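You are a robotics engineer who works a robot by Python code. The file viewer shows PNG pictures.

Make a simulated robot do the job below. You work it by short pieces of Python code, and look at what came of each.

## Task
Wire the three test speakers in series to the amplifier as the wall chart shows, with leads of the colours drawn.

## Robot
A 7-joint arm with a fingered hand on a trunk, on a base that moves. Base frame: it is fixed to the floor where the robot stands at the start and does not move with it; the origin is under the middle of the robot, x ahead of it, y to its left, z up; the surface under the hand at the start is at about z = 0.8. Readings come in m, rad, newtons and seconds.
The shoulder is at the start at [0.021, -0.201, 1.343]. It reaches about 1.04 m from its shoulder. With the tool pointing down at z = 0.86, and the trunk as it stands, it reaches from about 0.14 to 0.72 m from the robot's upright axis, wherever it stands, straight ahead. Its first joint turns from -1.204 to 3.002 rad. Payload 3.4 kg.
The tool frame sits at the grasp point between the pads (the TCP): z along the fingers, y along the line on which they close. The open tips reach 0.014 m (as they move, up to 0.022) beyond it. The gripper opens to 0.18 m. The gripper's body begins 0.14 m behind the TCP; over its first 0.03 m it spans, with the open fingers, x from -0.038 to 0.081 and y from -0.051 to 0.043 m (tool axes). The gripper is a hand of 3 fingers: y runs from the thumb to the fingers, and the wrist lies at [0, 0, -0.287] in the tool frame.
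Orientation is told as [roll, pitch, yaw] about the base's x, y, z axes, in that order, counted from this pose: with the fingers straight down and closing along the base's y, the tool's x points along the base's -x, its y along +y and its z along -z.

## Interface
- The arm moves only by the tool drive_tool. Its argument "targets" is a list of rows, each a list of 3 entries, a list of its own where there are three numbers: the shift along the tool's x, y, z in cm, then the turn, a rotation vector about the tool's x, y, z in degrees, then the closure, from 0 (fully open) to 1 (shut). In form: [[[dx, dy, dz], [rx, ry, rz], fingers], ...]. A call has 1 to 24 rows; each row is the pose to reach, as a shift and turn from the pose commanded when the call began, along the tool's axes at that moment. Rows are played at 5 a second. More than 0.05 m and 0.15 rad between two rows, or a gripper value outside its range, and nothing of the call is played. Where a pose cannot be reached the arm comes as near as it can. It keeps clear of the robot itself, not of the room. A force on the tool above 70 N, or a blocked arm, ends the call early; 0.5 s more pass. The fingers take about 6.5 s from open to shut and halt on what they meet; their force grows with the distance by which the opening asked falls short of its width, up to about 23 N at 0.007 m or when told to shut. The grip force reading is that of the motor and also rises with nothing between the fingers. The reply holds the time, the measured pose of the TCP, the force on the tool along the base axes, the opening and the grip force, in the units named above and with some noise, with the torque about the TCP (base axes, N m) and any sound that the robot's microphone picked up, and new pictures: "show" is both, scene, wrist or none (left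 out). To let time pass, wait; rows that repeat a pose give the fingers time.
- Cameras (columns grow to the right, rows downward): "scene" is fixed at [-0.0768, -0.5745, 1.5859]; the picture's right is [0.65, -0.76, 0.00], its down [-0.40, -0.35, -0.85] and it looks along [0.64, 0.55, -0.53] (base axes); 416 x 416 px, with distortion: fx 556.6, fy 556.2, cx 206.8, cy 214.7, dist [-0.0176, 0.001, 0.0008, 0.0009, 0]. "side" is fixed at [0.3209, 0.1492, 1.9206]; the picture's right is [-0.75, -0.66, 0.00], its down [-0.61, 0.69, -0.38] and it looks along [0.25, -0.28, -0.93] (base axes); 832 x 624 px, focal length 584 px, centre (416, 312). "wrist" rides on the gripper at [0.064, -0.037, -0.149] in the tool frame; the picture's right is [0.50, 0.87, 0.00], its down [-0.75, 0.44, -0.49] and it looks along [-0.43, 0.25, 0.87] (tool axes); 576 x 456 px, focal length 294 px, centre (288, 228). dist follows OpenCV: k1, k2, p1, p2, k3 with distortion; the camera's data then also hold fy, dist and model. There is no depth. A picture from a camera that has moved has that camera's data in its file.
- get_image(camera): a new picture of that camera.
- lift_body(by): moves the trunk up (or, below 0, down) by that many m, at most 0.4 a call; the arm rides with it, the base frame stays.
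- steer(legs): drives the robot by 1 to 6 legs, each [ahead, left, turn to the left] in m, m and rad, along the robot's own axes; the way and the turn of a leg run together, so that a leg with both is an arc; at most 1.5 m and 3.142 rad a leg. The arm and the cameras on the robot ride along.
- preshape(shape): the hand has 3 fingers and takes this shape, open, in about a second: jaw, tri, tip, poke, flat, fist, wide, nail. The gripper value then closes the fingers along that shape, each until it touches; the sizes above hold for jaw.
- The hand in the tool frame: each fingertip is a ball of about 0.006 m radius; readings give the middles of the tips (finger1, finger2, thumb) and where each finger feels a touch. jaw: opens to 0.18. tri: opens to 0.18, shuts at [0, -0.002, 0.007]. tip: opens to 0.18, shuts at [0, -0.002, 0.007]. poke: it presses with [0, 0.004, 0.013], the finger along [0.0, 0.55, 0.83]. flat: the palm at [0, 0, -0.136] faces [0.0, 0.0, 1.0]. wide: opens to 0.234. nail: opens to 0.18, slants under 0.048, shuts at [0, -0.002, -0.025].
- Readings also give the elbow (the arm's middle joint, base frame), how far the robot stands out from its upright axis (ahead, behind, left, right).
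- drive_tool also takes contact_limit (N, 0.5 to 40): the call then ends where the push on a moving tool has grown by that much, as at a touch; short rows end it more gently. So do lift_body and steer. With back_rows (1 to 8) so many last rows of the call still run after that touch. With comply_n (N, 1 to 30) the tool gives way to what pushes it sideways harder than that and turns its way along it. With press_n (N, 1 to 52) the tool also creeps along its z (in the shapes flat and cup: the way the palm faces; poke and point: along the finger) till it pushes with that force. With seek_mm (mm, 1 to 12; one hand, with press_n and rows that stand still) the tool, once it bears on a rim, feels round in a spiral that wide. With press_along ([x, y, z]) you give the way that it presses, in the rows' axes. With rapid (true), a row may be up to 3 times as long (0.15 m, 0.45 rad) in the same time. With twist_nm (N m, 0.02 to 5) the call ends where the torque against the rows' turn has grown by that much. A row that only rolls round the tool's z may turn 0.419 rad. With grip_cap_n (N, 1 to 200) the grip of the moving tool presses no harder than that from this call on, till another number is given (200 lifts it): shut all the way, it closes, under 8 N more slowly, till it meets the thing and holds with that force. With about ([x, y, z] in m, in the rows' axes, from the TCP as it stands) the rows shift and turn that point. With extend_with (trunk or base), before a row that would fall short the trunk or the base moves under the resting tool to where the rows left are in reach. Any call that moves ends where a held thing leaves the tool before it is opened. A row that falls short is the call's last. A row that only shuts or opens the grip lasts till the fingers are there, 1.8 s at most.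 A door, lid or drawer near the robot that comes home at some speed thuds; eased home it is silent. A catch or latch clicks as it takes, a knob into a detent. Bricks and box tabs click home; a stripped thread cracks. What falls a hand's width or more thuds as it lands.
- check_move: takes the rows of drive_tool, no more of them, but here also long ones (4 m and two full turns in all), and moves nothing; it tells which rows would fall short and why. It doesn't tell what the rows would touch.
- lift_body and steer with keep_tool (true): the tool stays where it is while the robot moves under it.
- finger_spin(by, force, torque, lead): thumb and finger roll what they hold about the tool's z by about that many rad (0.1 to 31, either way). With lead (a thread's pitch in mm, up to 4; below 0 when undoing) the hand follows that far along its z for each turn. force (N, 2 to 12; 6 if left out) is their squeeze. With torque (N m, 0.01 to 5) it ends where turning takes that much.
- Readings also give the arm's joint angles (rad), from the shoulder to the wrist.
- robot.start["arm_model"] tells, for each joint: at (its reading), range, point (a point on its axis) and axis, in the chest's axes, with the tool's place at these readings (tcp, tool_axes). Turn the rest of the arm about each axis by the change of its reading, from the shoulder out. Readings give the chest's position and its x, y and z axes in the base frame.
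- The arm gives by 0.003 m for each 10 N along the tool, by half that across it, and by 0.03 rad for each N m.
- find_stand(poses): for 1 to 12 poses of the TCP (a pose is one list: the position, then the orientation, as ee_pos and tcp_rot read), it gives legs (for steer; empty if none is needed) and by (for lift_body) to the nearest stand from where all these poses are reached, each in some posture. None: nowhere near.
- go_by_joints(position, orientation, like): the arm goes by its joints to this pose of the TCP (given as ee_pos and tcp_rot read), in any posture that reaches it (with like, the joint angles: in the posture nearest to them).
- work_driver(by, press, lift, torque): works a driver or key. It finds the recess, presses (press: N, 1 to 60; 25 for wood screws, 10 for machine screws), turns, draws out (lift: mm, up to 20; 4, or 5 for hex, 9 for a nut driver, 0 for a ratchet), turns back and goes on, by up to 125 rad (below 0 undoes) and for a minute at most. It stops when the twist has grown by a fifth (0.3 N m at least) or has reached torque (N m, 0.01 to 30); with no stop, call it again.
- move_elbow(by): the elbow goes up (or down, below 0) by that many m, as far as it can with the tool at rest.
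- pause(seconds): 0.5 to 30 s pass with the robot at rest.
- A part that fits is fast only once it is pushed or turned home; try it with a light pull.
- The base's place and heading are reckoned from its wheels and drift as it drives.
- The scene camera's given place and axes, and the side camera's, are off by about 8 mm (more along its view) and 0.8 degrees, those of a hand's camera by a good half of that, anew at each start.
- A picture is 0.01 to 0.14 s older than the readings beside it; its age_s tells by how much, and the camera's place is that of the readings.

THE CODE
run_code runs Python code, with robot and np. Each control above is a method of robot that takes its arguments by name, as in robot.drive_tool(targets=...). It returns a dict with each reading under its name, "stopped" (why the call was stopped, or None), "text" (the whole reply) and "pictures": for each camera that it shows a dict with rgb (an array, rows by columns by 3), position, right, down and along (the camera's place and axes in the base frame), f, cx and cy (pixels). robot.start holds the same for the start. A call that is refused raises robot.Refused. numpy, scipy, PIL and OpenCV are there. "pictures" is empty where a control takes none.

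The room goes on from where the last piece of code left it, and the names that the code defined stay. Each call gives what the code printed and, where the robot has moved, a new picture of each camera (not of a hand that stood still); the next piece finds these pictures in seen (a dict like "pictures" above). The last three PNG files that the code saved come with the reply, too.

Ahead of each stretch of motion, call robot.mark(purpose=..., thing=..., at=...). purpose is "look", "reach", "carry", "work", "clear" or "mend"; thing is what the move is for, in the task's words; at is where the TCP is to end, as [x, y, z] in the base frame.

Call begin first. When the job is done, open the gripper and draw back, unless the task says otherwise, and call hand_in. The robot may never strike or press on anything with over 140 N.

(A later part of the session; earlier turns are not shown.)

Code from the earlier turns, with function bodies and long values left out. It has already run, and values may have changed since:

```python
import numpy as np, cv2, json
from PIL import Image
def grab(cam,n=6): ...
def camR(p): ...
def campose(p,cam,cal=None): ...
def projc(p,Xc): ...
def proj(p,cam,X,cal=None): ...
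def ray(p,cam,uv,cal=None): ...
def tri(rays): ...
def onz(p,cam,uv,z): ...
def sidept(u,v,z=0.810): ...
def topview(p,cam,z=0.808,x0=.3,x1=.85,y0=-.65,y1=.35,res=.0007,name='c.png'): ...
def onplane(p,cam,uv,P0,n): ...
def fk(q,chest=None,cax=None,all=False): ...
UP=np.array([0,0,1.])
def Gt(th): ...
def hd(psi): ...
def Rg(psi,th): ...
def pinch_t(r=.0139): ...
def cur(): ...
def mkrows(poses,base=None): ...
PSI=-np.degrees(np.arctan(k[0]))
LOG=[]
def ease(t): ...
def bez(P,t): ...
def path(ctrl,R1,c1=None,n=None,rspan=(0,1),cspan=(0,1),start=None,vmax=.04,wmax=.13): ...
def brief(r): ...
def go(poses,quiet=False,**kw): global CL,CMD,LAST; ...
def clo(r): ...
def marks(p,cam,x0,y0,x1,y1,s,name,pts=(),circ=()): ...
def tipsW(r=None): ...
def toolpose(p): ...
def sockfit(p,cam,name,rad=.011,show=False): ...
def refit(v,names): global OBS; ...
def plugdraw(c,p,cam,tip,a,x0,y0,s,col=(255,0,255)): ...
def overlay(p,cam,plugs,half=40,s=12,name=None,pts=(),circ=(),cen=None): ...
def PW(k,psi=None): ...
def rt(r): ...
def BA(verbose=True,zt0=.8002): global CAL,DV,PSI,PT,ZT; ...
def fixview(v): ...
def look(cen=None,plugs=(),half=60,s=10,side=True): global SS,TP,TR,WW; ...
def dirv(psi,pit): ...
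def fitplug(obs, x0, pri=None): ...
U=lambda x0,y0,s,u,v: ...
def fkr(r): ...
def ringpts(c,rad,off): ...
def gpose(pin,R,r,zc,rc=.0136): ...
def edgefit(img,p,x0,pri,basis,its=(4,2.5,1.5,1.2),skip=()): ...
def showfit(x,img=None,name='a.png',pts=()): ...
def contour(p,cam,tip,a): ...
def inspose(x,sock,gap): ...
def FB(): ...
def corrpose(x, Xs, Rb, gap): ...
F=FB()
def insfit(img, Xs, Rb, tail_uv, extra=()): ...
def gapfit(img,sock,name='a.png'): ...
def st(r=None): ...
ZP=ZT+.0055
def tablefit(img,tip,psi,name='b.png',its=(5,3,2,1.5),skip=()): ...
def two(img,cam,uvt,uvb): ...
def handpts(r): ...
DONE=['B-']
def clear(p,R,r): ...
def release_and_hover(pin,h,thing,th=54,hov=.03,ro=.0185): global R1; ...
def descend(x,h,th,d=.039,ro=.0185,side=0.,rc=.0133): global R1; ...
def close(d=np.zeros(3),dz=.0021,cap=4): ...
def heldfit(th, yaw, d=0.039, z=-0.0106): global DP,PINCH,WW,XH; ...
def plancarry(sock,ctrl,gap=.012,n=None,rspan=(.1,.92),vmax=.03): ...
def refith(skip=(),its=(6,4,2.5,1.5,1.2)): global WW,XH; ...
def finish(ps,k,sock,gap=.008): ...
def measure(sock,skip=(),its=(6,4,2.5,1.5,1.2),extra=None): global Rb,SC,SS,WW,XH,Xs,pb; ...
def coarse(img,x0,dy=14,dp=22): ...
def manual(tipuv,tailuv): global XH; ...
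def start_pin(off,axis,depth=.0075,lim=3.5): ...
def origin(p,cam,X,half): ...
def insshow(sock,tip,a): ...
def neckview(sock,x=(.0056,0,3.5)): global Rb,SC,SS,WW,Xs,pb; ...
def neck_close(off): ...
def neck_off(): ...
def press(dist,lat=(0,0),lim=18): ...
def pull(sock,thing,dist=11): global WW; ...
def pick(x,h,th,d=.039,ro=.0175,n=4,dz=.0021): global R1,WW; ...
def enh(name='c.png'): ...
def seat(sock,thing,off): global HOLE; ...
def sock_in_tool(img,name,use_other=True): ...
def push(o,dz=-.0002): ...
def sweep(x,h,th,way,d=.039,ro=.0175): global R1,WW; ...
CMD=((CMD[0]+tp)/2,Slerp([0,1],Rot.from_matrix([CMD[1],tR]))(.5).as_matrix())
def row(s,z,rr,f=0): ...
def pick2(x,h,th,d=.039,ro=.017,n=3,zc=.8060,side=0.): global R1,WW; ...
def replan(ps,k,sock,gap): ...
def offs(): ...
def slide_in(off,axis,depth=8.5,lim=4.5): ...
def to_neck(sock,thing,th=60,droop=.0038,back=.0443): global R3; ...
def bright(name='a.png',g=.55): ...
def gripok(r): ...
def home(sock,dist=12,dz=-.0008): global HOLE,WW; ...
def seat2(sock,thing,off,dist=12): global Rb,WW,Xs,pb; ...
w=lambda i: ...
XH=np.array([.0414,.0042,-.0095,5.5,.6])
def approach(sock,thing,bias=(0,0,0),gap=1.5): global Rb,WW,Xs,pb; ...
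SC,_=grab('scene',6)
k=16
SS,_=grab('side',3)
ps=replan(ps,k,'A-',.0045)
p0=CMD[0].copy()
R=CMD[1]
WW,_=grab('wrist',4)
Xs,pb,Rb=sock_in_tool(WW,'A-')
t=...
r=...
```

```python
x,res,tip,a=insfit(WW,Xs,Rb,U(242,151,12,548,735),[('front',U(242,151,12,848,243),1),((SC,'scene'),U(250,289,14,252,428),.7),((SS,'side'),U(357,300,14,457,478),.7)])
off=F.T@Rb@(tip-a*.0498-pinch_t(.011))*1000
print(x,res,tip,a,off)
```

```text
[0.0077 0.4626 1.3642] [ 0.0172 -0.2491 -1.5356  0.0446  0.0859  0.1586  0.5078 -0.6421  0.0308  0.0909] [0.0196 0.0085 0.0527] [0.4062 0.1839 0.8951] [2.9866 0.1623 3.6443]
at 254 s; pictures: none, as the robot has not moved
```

```python
r=seat2('A-','yellow lead plug in speaker A -',off,dist=9.8)
print(r['text'] if r else None)
```

```text
force (in,left,up) [ 0.1 -0.1  0.3] stopped None {}
0.0065 3.8 [[0.0078, 0.0053, 0.0071], [-0.0074, 0.0059, 0.0074], [-0.0008, -0.0086, 0.0072]] [[0.0056, 0.0031, 0.0091], [-0.0052, 0.003, 0.0075], [-0.0015, -0.0037, 0.0086]]
A- [('A-', 64), ('A+', 73)] shift mm [ 1.4 -0.6 -0.8] res [-0.4  0.1 -0.1  0.  -0.1 -0.2 -0.   0.3  1.3] tcp rel [-45.8  -0.3   4.3]
neck off [40.9767  1.3678  2.6887]
force (in,left,up) [-6.4 -1.  -0.5] stopped None {}
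[[0.0072, 0.0032, 0.0074], [-0.0084, 0.0042, 0.0071], [-0.0008, -0.0086, 0.0072]] [[0.0028, 0.0018, 0.008], [-0.0053, 0.0023, 0.0073], [-0.0013, -0.0039, 0.0086]]
{'stopped': None, 'clock': 258.4, 'ee_pos': [0.6274, -0.1079, 0.8461], 'tcp_rot': [0.818, 0.9, -2.354], 'contact_force': [-12.3, 1.3, 0.8], 'torque': [0.0, 0.01, 0.01], 'gripper_width': 0.0061, 'gripper_force': 8.2, 'fingertips': [[0.0061, 0.0039, 0.0059], [-0.0084, 0.0042, 0.0071], [-0.0008, -0.0086, 0.0072]], 'touch': [[0.0032, 0.0019, 0.008], [-0.0054, 0.0036, 0.0077], [-0.0007, -0.0051, 0.0083]], 'joint angles': [0.408, 0.501, -1.248, 1.63, -0.637, -1.171, 2.71], 'elbow': [0.1693, -0.3568, 1.0249], "joints allow a turn about the tool's z of": [1.047, -6.283], 'robot x, y, heading': [-0.0005, 0.0007, 0.0], 'heard': 'snap'}
meas-cmd mm [-6.9285  1.5144  0.5656] deg [-0.0455  0.1583  0.1123]
force (in,left,up) [-12.4  -0.1   0.8] stopped None {'heard': 'snap'}
A- disc r 0.01201 inl 56 vs map [ 0.1  0.4 -0.8] gap mm -1.3 [-1.8 -1.5 -1.3 -1.4 -1.  -1.1 -1.1 11.  -0.8 -1.  -1.3]
clock: 258.4
ee_pos: [0.6274, -0.1079, 0.8461]
tcp_rot: [0.818, 0.9, -2.354]
contact_force: [-12.3, 1.3, 0.8]
torque: [0.0, 0.01, 0.01]
gripper_width: 0.0061
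gripper_force: 8.2
shape: jaw
fingertips: [[0.0061, 0.0039, 0.0059], [-0.0084, 0.0042, 0.0071], [-0.0008, -0.0086, 0.0072]]
touch: [[0.0032, 0.0019, 0.008], [-0.0054, 0.0036, 0.0077], [-0.0007, -0.0051, 0.0083]]
joint angles: [0.408, 0.501, -1.248, 1.63, -0.637, -1.171, 2.71]
elbow: [0.1693, -0.3568, 1.0249]
joints allow a turn about the tool's z of: [1.047, -6.283]
trunk travel left (down, up): [-0.449, 0.094]
robot x, y, heading: [-0.0005, 0.0007, 0.0]
stands out: [0.645, 0.256, 0.24, 0.442]
chest position: [0.0018, -0.0025, 1.3427]
chest axes: [[1.0, 0.0, -0.0052], [0.0, 1.0, 0.0031], [0.0052, -0.0031, 1.0]]
heard: snap
at 258 s; pictures: scene, wrist, side, a.png
```

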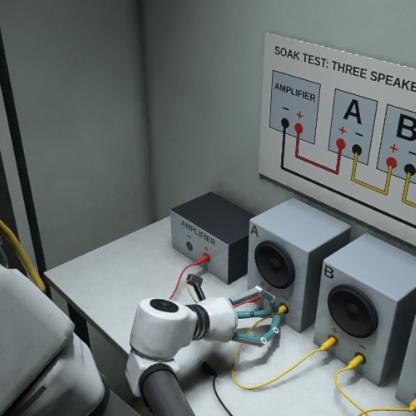

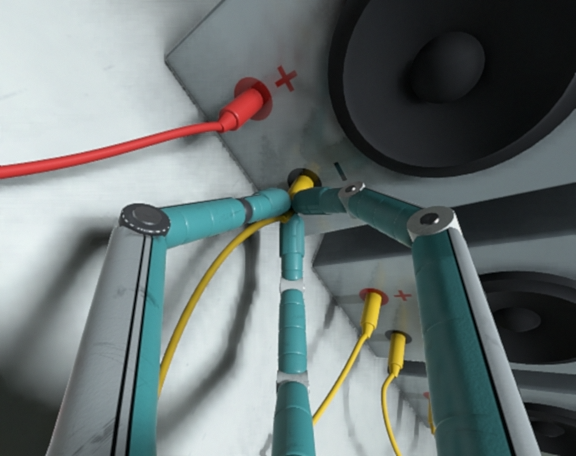

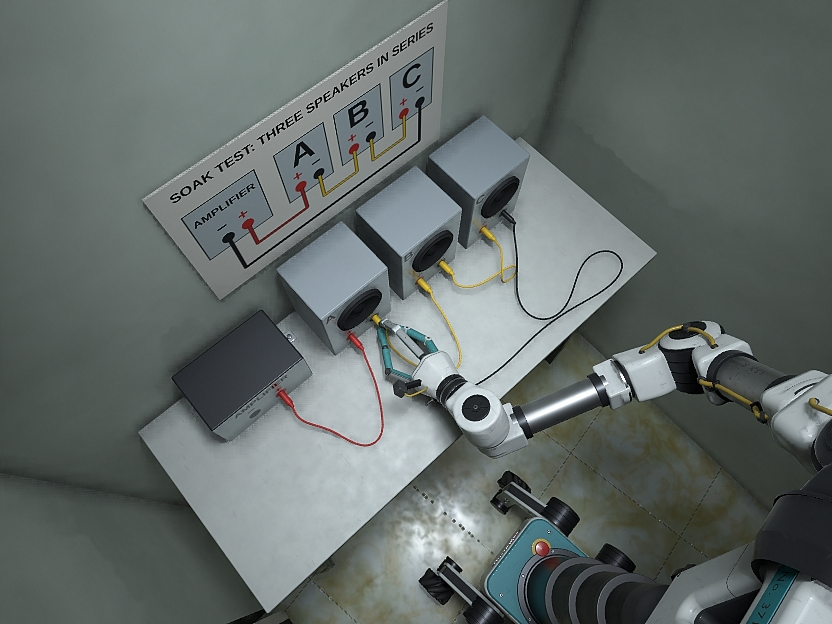

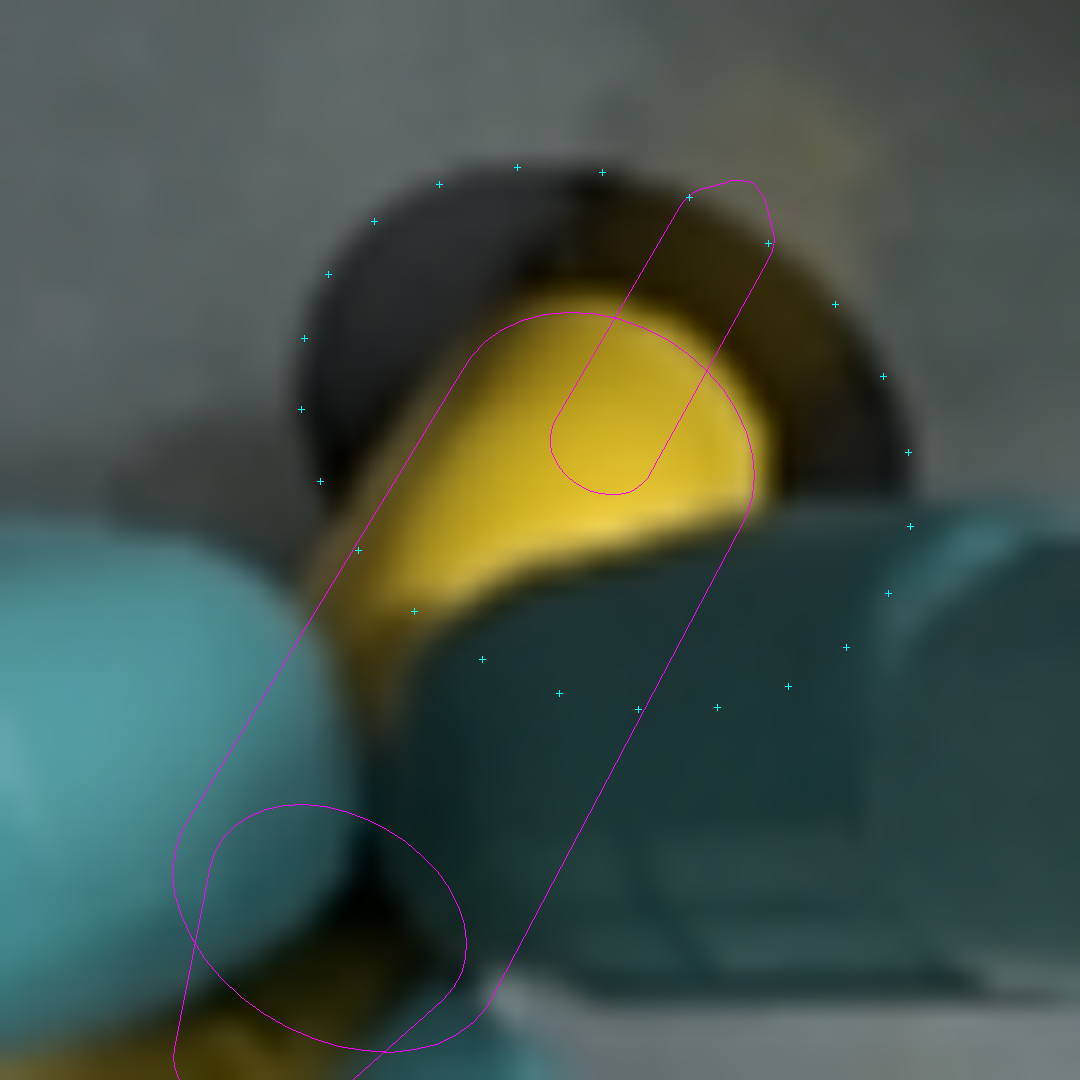

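```python
pull('A-','yellow lead plug in speaker A -',dist=10.5); print(DONE)
SS,_=grab('side',6); SC,_=grab('scene',6)
topview(SS,'side',z=.805,x0=.38,x1=.58,y0=-.20,y1=.06,res=.00025,name='b.png')
topview(SC,'scene',z=.805,x0=.38,x1=.58,y0=-.20,y1=.06,res=.00025,name='a.png')
```

```text
force (in,left,up) [3.6 1.  1.5] stopped None {}
[[0.0061, 0.0033, 0.0067], [-0.0073, 0.0064, 0.0067], [-0.0008, -0.0086, 0.0072]]
A- disc r 0.01198 inl 53 vs map [ 0.2  1.5 -0.1] gap mm -0.8 [-1.4 -1.1 -1.1 -1.2 -0.9 -1.2 -1.  -1.  11.4 -1.   7.4]
['B-', 'C+', 'A+', 'C-', 'amp+', 'B+', 'A-']
at 260 s; pictures: scene, wrist, side, c.png, b.png, a.png
```

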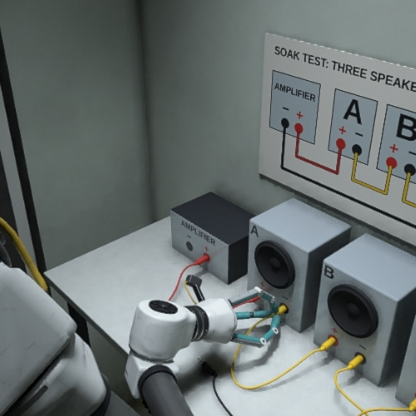

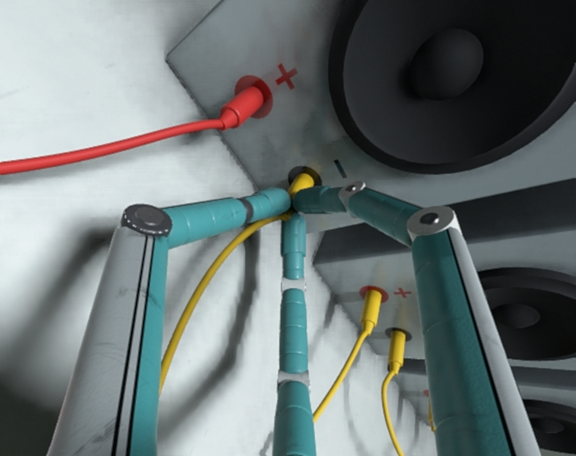

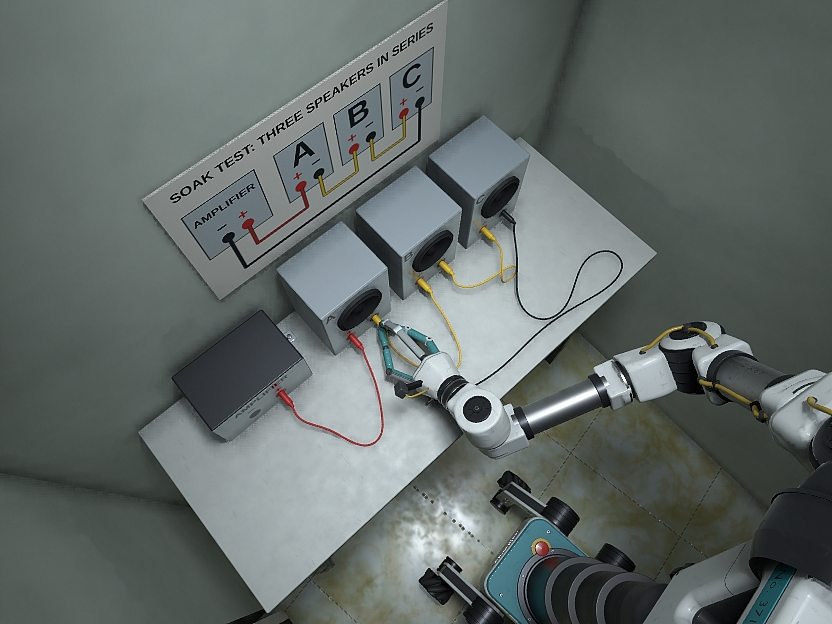

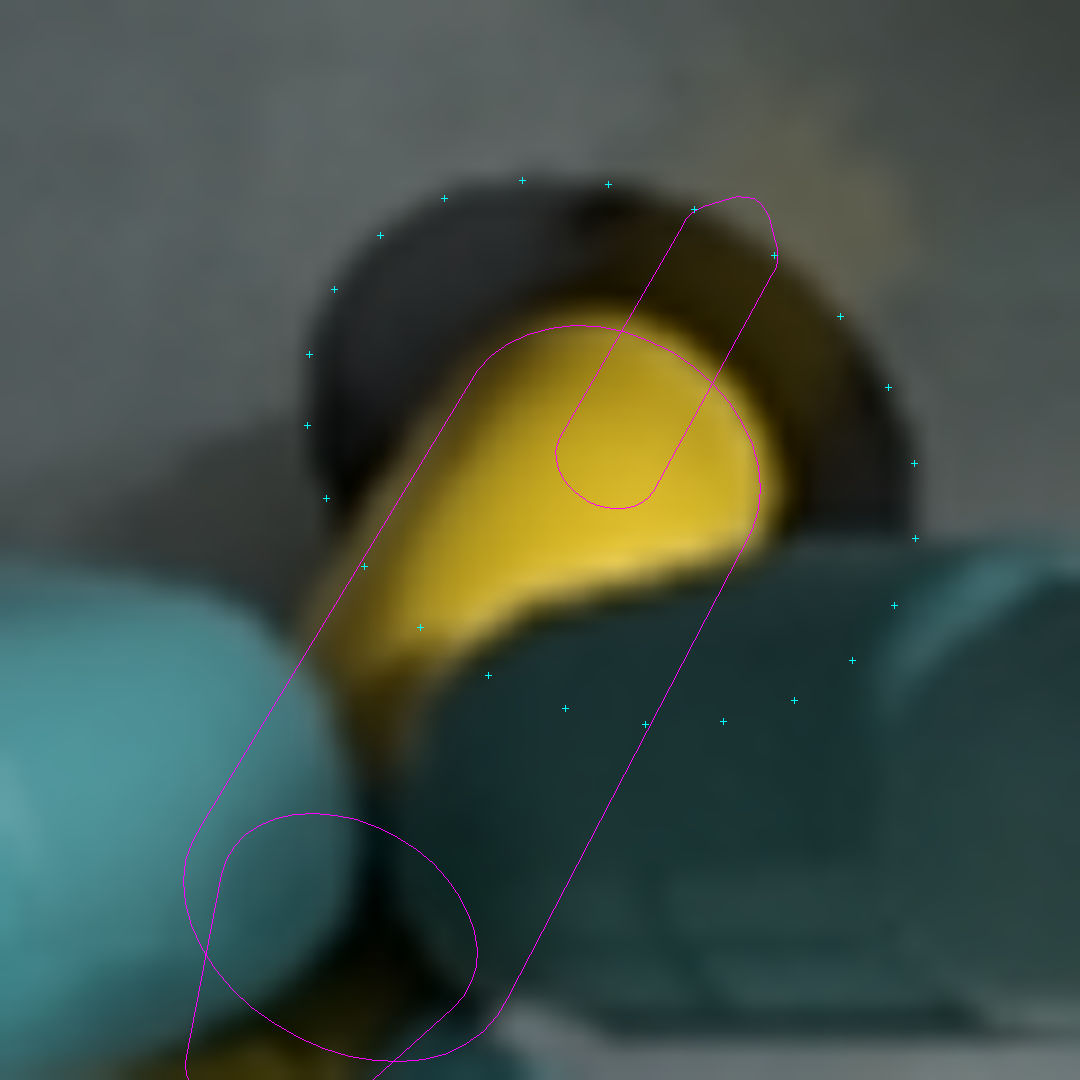

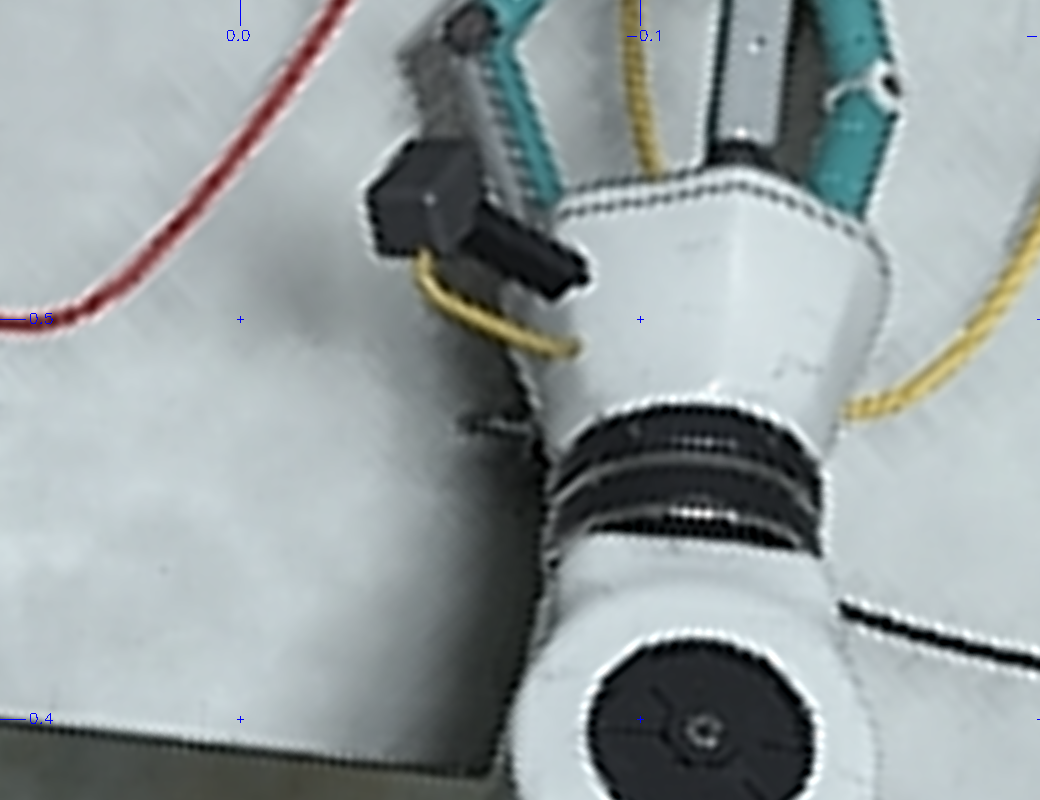

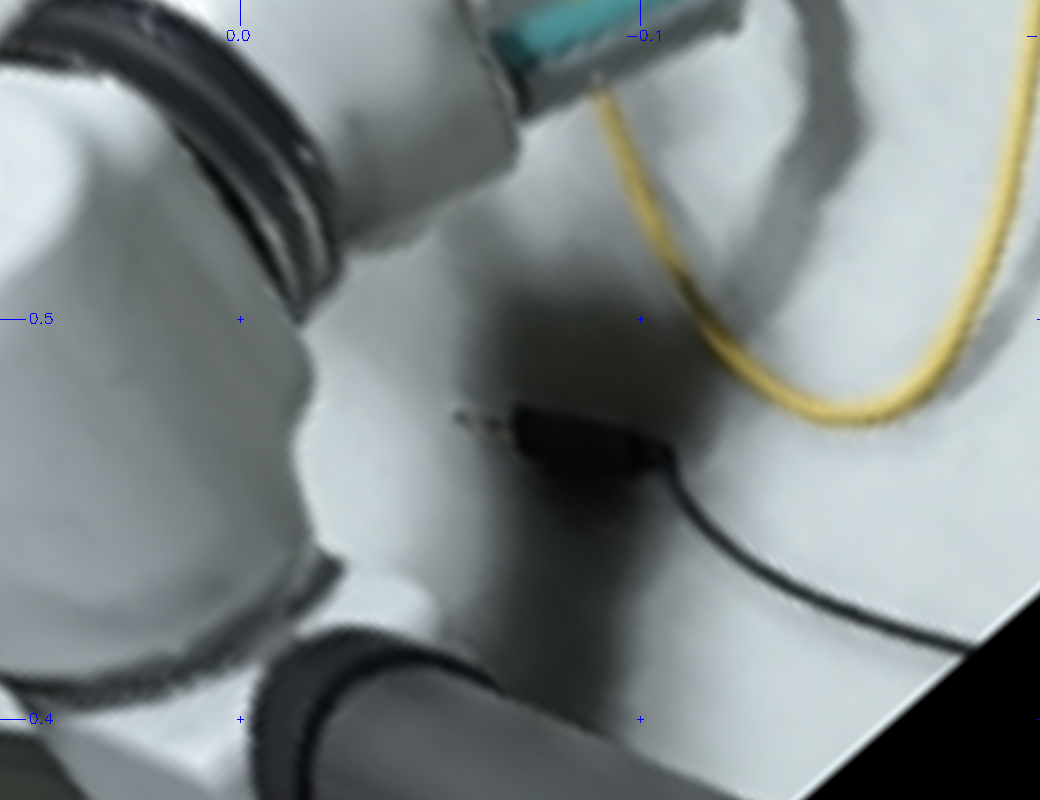

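```python
tip=np.array([.4738,-.0545,ZP]); psi=80.
pin=tip-hd(psi)*.039
R1=Rg(78,52); pg=gpose(pin,R1,.017,.8072,.0133)
p2,R2=inspose(XH,'amp-',.0045)
poses=[(CMD[0]-F[:,0]*.04+UP*.06,CMD[1],.8),(pg+UP*.03,R1,.8),(pg,R1,.8),(pg+UP*.08,R1,.8),(p2-F[:,0]*.08+UP*.04,R2,.8),(p2,R2,.8),(p2+F[:,0]*.003,Rg(PSI-2,65),.8),(p2+F[:,0]*.025,Rg(PSI-2,65),.8)]
r=robot.check_move(targets=mkrows(poses)); print(r['text'])
for l in LOG[::6]:
    print(l['clock'],l['ee_pos'],l.get('joint angles'))
```

```text
every row is in reach
fingertips at the last pose, as now bent (base frame): [[0.685, 0.175, 0.854], [0.679, 0.166, 0.843], [0.681, 0.182, 0.843]]
6.2 [0.5709, -0.1412, 0.8727] [0.976, 0.935, -1.356, 1.503, 2.257, -0.829, -0.377]
17.8 [0.5587, -0.13, 0.8555] [0.988, 0.918, -1.403, 1.517, 2.215, -0.812, -0.365]
33.8 [0.5933, -0.2877, 0.8442] [-0.017, 0.609, -0.55, 1.888, -0.274, -0.932, 2.107]
42.1 [0.5969, -0.2858, 0.853] [-0.007, 0.614, -0.55, 1.906, -0.258, -0.955, 2.096]
57.2 [0.589, -0.1849, 0.816] [0.963, 0.953, -1.447, 1.52, 2.059, -0.634, -0.15]
76.4 [0.5804, -0.4034, 0.8443] [-0.026, 1.019, -0.689, 1.805, -0.387, -0.681, 2.606]
89.2 [0.5226, -0.0037, 0.8184] [0.937, 0.846, -1.822, 1.808, 0.417, -0.115, 1.559]
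101.2 [0.6345, -0.0505, 0.8514] [0.374, 0.278, -1.047, 1.635, -0.431, -1.279, 2.365]
114.7 [0.6267, -0.0492, 0.846] [0.323, 0.298, -1.079, 1.595, -0.616, -1.19, 2.477]
126.9 [0.4863, -0.0739, 0.8203] [1.309, 0.869, -2.33, 1.656, 0.23, 0.377, 1.707]
136.4 [0.491, -0.077, 0.8182] [1.215, 0.922, -2.21, 1.693, 0.202, 0.284, 1.738]
147.2 [0.4899, -0.0761, 0.8166] [1.206, 0.925, -2.201, 1.693, 0.201, 0.281, 1.738]
159.8 [0.5727, -0.4652, 0.8447] [-0.206, 0.986, -0.426, 1.726, -0.41, -0.499, 2.55]
174.9 [0.4622, 0.0173, 0.8395] [1.312, 0.782, -2.271, 1.864, 0.408, 0.073, 1.604]
185.3 [0.6449, 0.1174, 0.8487] [0.644, -0.009, -1.382, 1.3, -0.279, -1.398, 2.611]
196.8 [0.6449, 0.1214, 0.8451] [0.606, -0.019, -1.487, 1.159, -0.572, -1.335, 2.817]
209.4 [0.5237, 0.1433, 0.8165] [1.082, 0.51, -2.005, 1.58, 0.103, -0.049, 2.007]
223.8 [0.5992, -0.2283, 0.8437] [0.295, 0.777, -1.164, 1.754, -0.67, -1.028, 2.81]
237.1 [0.4773, 0.0324, 0.8301] [1.321, 0.651, -2.286, 1.553, -0.031, 0.421, 1.988]
250.6 [0.629, -0.1086, 0.8496] [0.679, 0.585, -1.442, 1.791, -0.127, -1.307, 2.651]
259.8 [0.6252, -0.1087, 0.8447] [0.398, 0.503, -1.244, 1.637, -0.651, -1.175, 2.714]
at 260 s; pictures: scene, wrist, side
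```

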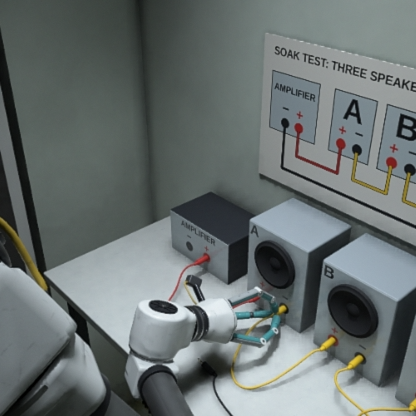

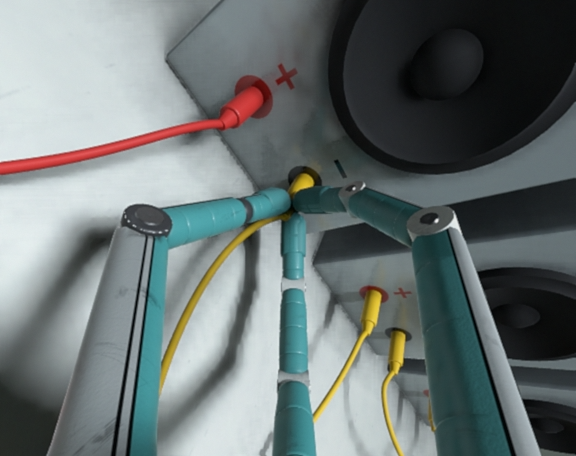

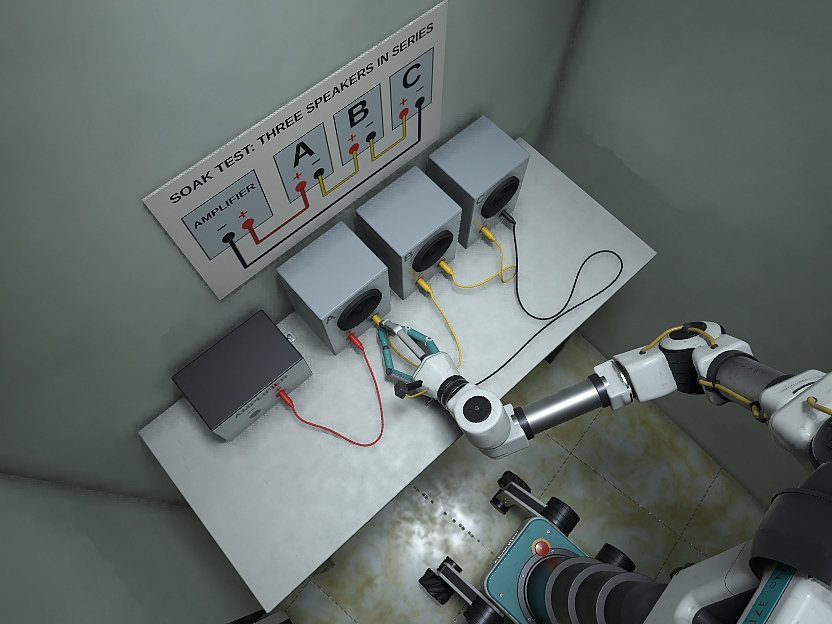

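```python
r=release_and_hover(pin,78,'black lead, free plug',th=52,hov=.011,ro=.017)
WW,_=grab('wrist',4); xa=tablefit(WW,tip,psi,'a.png'); bright('a.png')
SS,_=grab('side',4); topview(SS,'side',z=.805,x0=.38,x1=.58,y0=-.20,y1=.06,res=.00025,name='b.png')
```

```text
21 rows; least room {'box': 24, 'B-': 139, 'C+': 195, 'A+': 35, 'C-': 217, 'amp+': 176, 'B+': 83, 'A-': 13}
{'stopped': None, 'clock': 265.9, 'ee_pos': [0.4663, -0.0932, 0.8313], 'tcp_rot': [0.569, 0.752, -1.026], 'contact_force': [-0.6, 0.2, -0.8], 'torque': [0.0, -0.01, -0.04], 'gripper_width': 0.0222, 'gripper_force': 0.1, 'fingertips': [[0.0149, 0.0077, 0.0082], [-0.0147, 0.0093, 0.0069], [0.0005, -0.0175, 0.0067]], 'joint angles': [1.045, 1.031, -1.955, 1.677, -0.361, 0.358, 2.187], 'elbow': [0.2099, -0.5163, 1.2197], "joints allow a turn about the tool's z of": [1.92, -5.76], 'robot x, y, heading': [-0.0005, 0.0007, 0.0]}
meas-cmd mm [-0.4321  1.0984  2.0923] deg [0.0382 0.0374 0.0653]
edges [20, 15, 5, 9, 3] rms px 0.28 pri [-0.   0.1]
a.png origin 203 125 scale 7
[ 0.4737 -0.0541  0.8059 79.3753  0.0109]
at 266 s; pictures: scene, wrist, side, a.png, b.png
```

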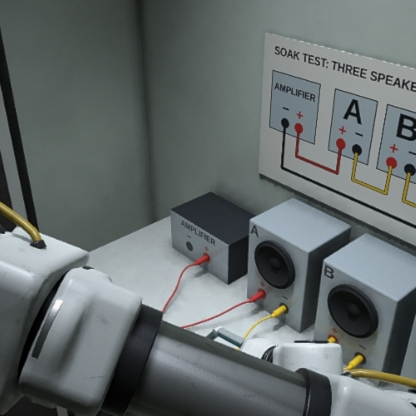

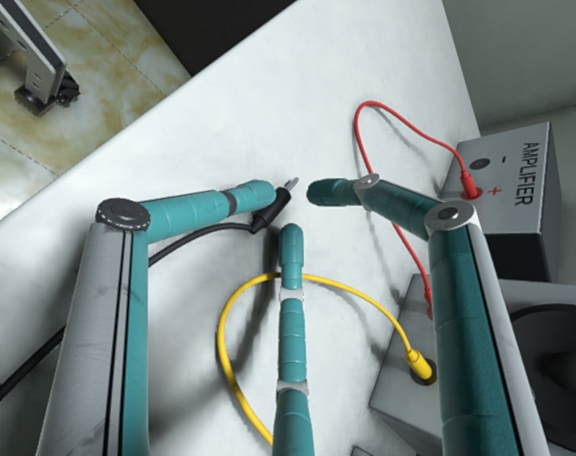

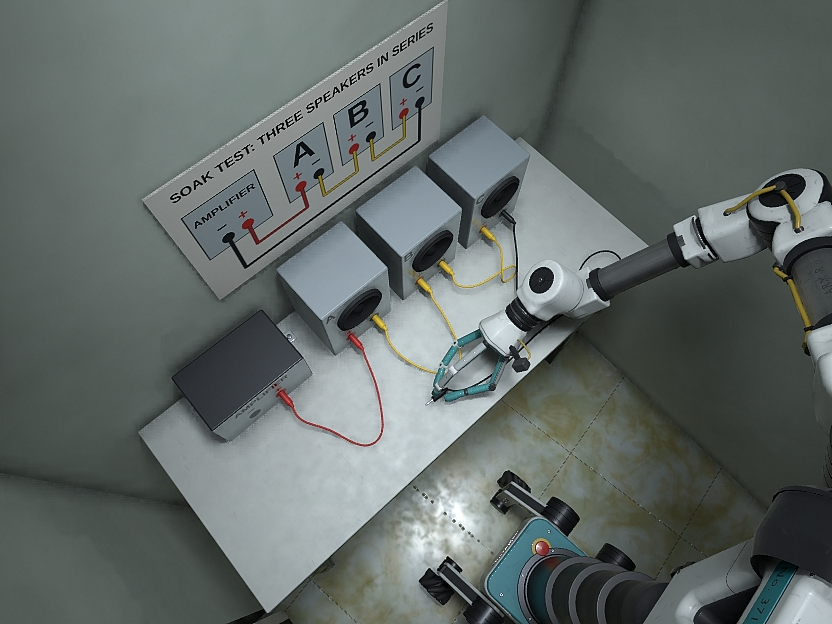

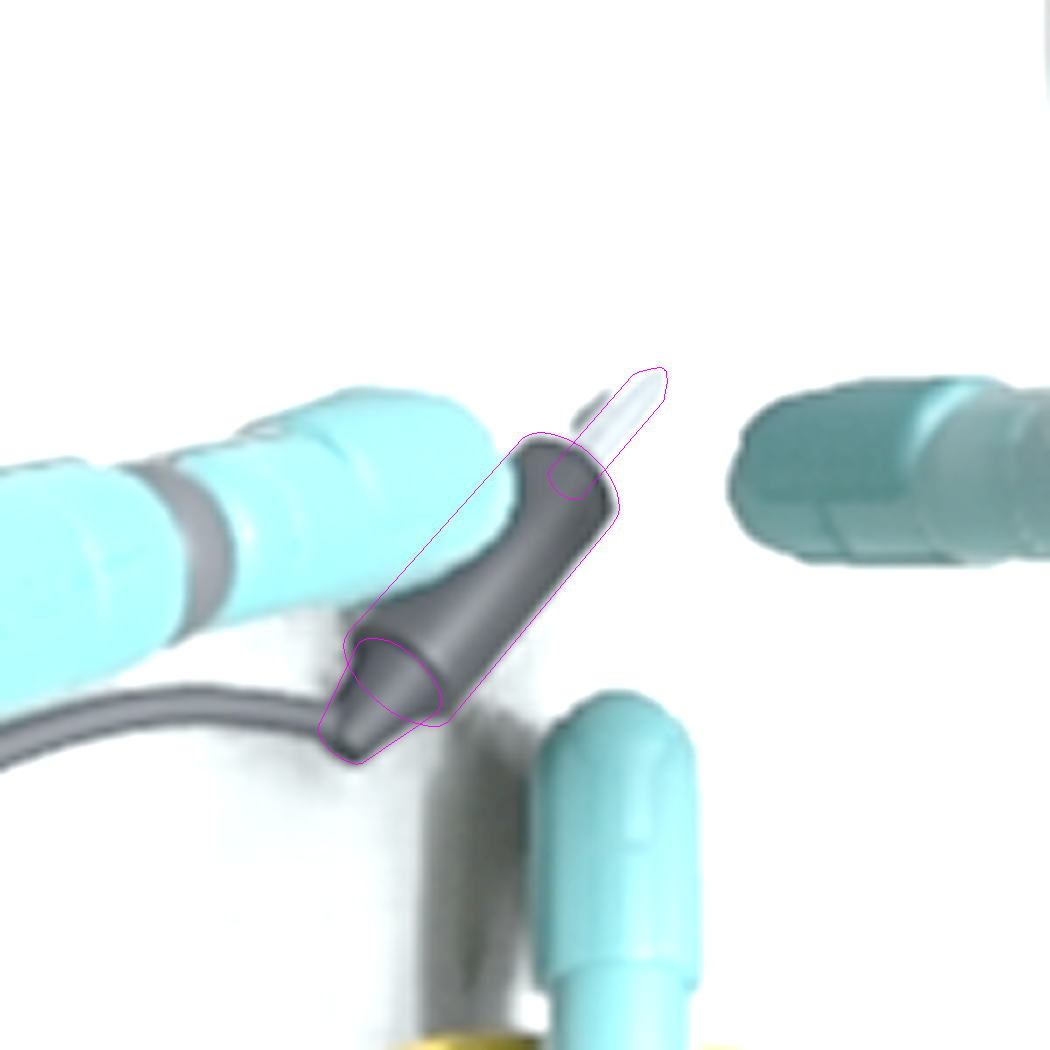

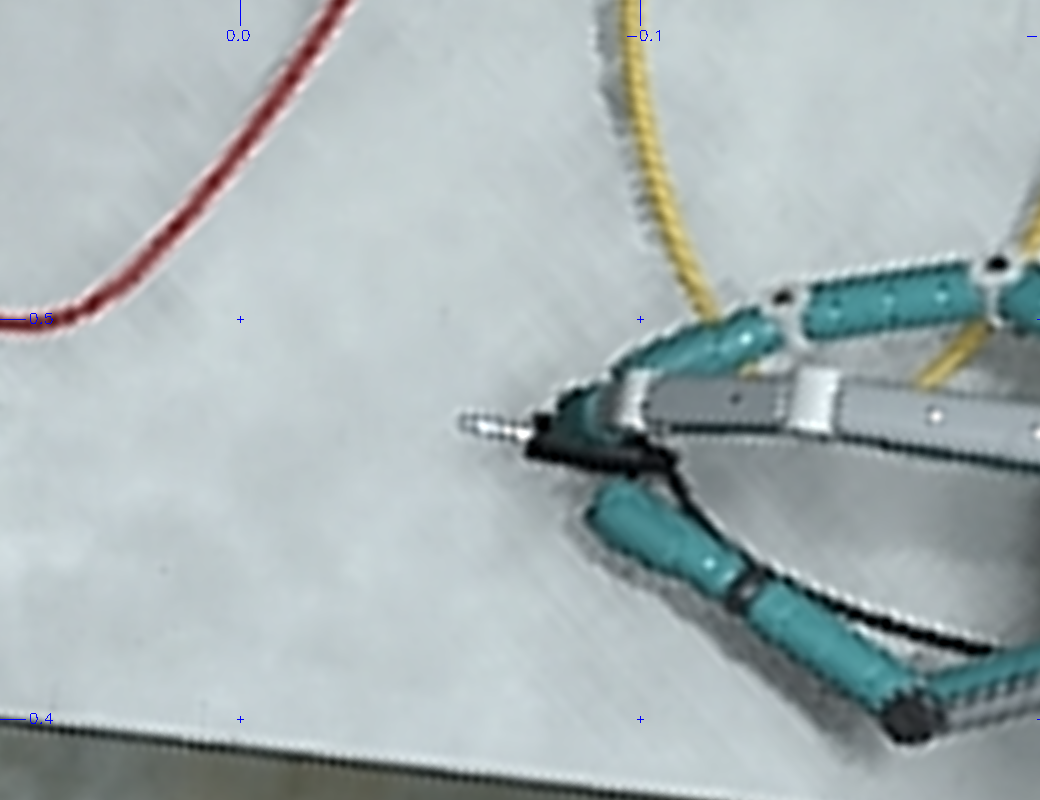

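```python
r=pick2(xa,78,52,d=.0385,side=0); bright('a.png')
```

```text
force (in,left,up) [-0.9  0.6  1.8] stopped None {}
[[0.0149, 0.0077, 0.0082], [-0.0147, 0.0093, 0.0069], [-0.0007, -0.0172, 0.0071]] [None, None, [-0.0039, -0.019, 0.0135]]
edges [14, 24, 5, 9, 3] rms px 0.27 pri [-0.1  0.1]
b.png origin 216 125 scale 7
[ 0.4736 -0.0548  0.8059 79.0818  0.0164]
offset mm [ 0.3547 -0.5592 -2.6416]
extra 0.0004999999999999999 dz 0.0020018130219902506
force (in,left,up) [-0.6  0.3  2.6] stopped None {}
3.8 [[0.0051, 0.0028, 0.0047], [-0.0086, 0.0066, 0.0062], [-0.0002, -0.0116, 0.0056]] [[0.002, 0.0009, 0.0096], [-0.0082, 0.0024, 0.0073], [-0.0028, -0.0095, 0.0087]]
edges [18, 5, 5, 5, 2] rms px 0.51 pri [-0.2 -0.2]
XH [ 0.0414  0.0041 -0.0093  3.7872  1.9393] DP 0.03977322414297998 PINCH [ 0.0018  0.0014 -0.0106]
a.png origin 242 151 scale 12
at 269 s; pictures: scene, wrist, side, b.png, a.png
```

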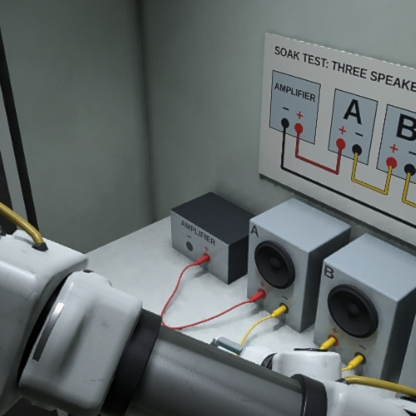

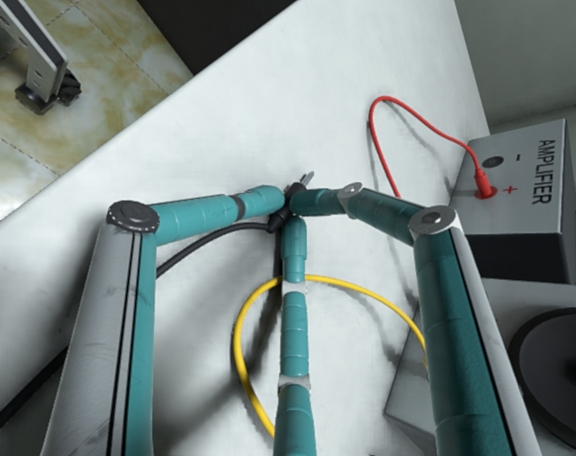

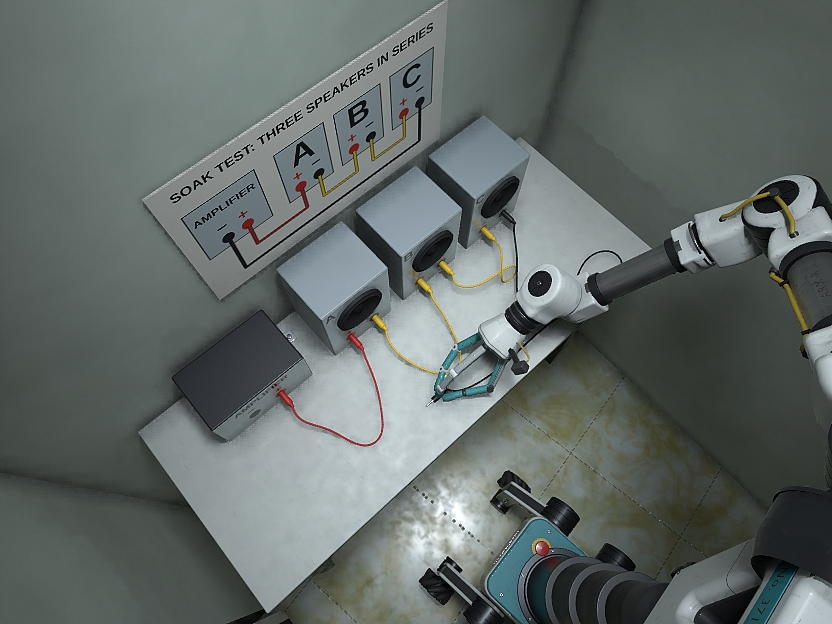

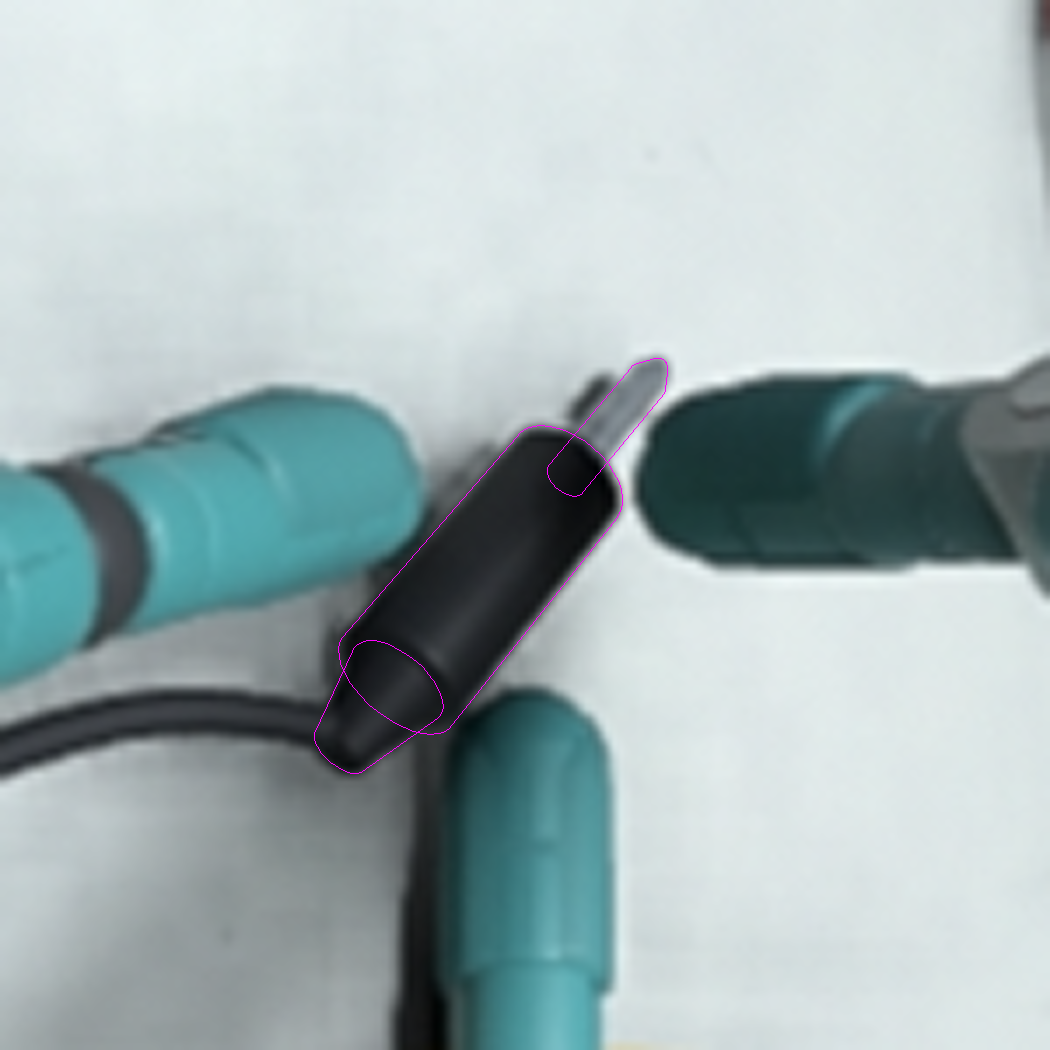

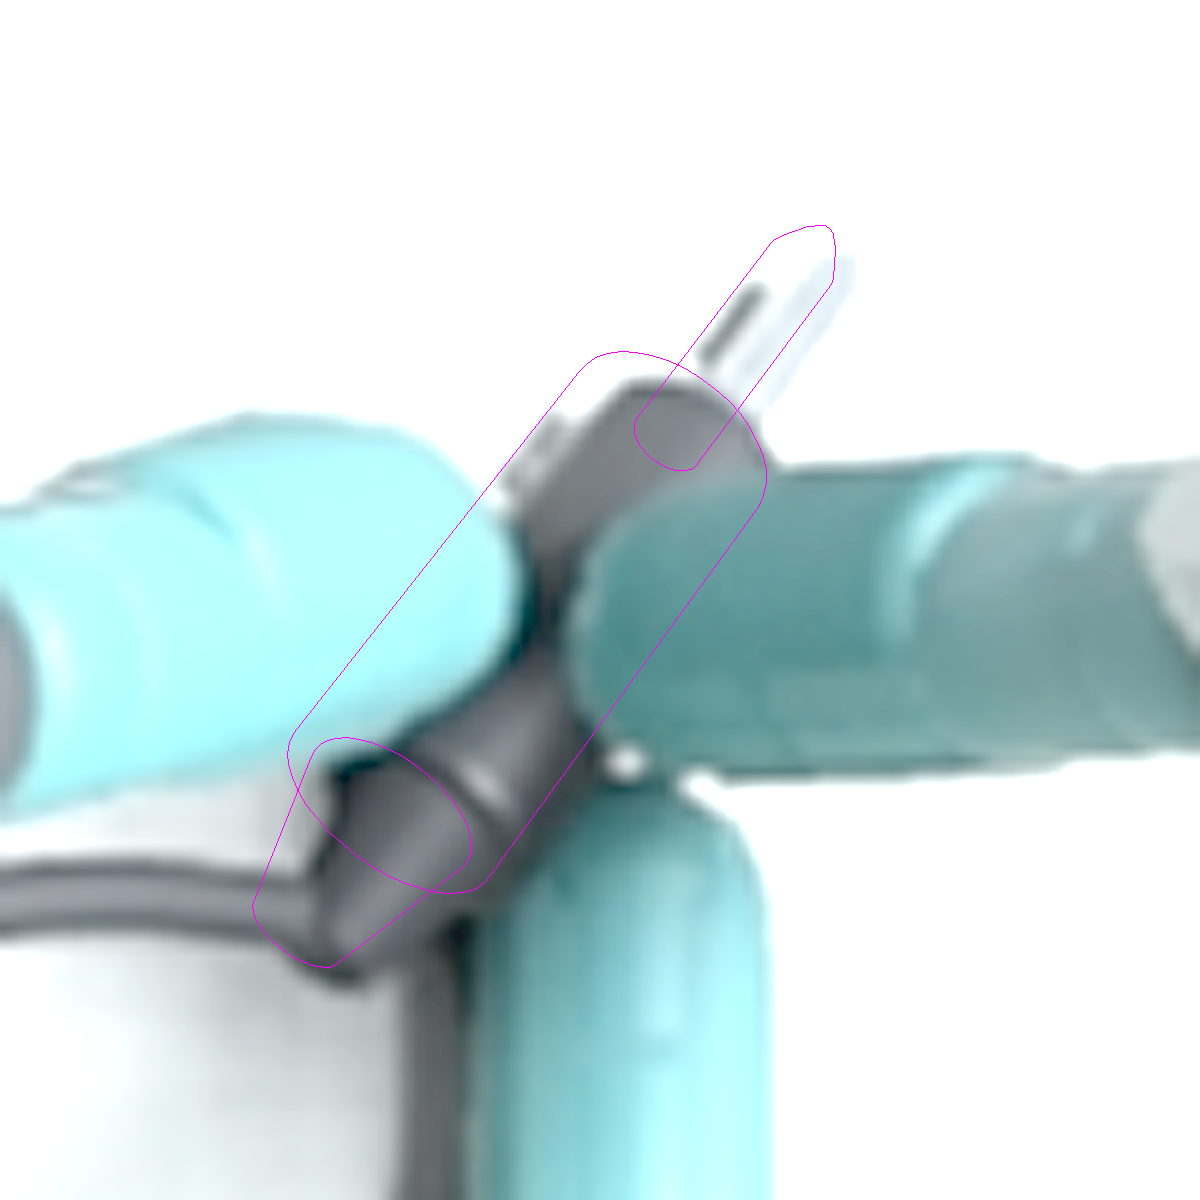

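```python
PINCH=np.array([.0018,0,-.0102]); DP=.0392; manual(U(242,151,12,846,262),U(242,151,12,330,948)); showfit(XH); bright('a.png')
for i,l in enumerate(LOG):
    if l['ee_pos'][2]<.822 and l['gripper_force']>2.5:
        n=LOG[i+1] if i+1<len(LOG) else l
        print(l['clock'],l['ee_pos'][2],l['contact_force'],l['gripper_width'],(np.array(l['fingertips'])*1000).round(1).tolist(),l.get('touch'),'->',n['stopped'],n['gripper_width'],n['ee_pos'][2])
```

```text
manual [ 0.0418  0.002  -0.009   3.3202  1.5482] [-0.1  0.  -0.3  0.1  0.9 -0.3  0.4]
a.png origin 242 151 scale 12
11.8 0.8172 [1.5, -1.0, 3.2] 0.0095 [[10.3, 4.7, 8.1], [-4.2, 7.0, 6.7], [-0.1, -13.8, 7.1]] [None, [-0.0054, 0.0034, 0.0101], None] -> None 0.0241 0.8197
16.0 0.8171 [0.0, 0.2, 0.4] 0.0177 [[7.9, 5.6, 6.4], [-10.5, 7.5, 5.7], [0.4, -13.2, 5.8]] [None, [-0.0092, 0.0019, 0.0065], [-0.0036, -0.0106, 0.0079]] -> None 0.0177 0.8555
49.9 0.8168 [-0.8, -1.1, 2.5] 0.0159 [[7.1, 3.6, 6.4], [-10.5, 7.8, 6.1], [0.0, -12.2, 6.1]] [None, [-0.0103, 0.0031, 0.0066], [-0.0024, -0.0081, 0.0084]] -> stopped in row 5: the held thing left the tool; the commanded pose is now the measured one 0.0004 0.848
57.2 0.816 [-1.2, 0.2, 4.5] 0.0141 [[5.6, 3.6, 4.6], [-9.8, 6.8, 7.1], [-0.2, -11.9, 6.3]] [None, [-0.0078, 0.0032, 0.0072], [-0.0023, -0.0109, 0.0097]] -> None 0.0126 0.8912
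91.7 0.8159 [0.3, -0.7, 2.2] 0.0141 [[5.7, 3.1, 4.5], [-9.0, 6.9, 6.6], [-0.1, -11.9, 5.6]] [None, [-0.007, 0.0028, 0.0071], [-0.0015, -0.0072, 0.0068]] -> None 0.0134 0.8492
135.5 0.8186 [-0.1, -0.3, 1.2] 0.0097 [[2.9, 2.0, 6.1], [-11.5, 7.5, 6.7], [0.3, -10.9, 7.1]] [[0.0001, -0.0005, 0.0092], [-0.0088, 0.0018, 0.0065], [-0.0031, -0.0081, 0.0083]] -> None 0.0086 0.8182
136.4 0.8182 [-0.3, -1.9, 3.6] 0.0086 [[2.9, 2.0, 6.1], [-10.3, 6.6, 7.0], [0.3, -10.9, 7.1]] [[0.001, 0.0006, 0.0106], [-0.0093, 0.0027, 0.0072], [-0.0027, -0.0079, 0.0076]] -> stopped in row 6: the held thing left the tool; the commanded pose is now the measured one 0.0 0.8535
147.2 0.8166 [0.2, 0.7, 2.2] 0.0179 [[7.1, 4.5, 5.4], [-10.1, 6.8, 7.1], [-0.5, -13.3, 6.5]] [None, [-0.0086, 0.0018, 0.0078], [-0.0036, -0.0124, 0.01]] -> None 0.0133 0.9054
178.9 0.8159 [-0.1, 0.4, 3.0] 0.0135 [[6.0, 2.5, 4.9], [-8.4, 5.9, 7.2], [0.2, -12.0, 6.1]] [[0.0021, 0.0005, 0.009], [-0.008, 0.0016, 0.0072], [-0.0029, -0.0099, 0.0103]] -> None 0.0135 0.8656
209.4 0.8165 [-2.1, -0.4, 3.2] 0.0129 [[5.9, 2.7, 4.5], [-8.7, 6.3, 6.8], [-0.1, -12.2, 5.7]] [[0.0012, 0.0014, 0.009], [-0.0071, 0.0034, 0.0066], [-0.0024, -0.0097, 0.0091]] -> None 0.0089 0.9119
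240.8 0.8155 [-1.0, -0.8, 2.9] 0.0138 [[8.6, 4.2, 4.9], [-11.4, 6.3, 7.6], [-0.1, -11.4, 6.8]] [None, [-0.0083, 0.0035, 0.0067], [-0.0022, -0.01, 0.0103]] -> None 0.013 0.9014
268.6 0.8173 [-0.6, 0.3, 2.2] 0.0139 [[5.1, 2.8, 4.7], [-8.6, 6.6, 6.2], [-0.2, -11.6, 5.6]] [[0.002, 0.0009, 0.0096], [-0.0082, 0.0024, 0.0073], [-0.0028, -0.0095, 0.0087]] -> None 0.0139 0.8173
at 269 s; pictures: a.png
```

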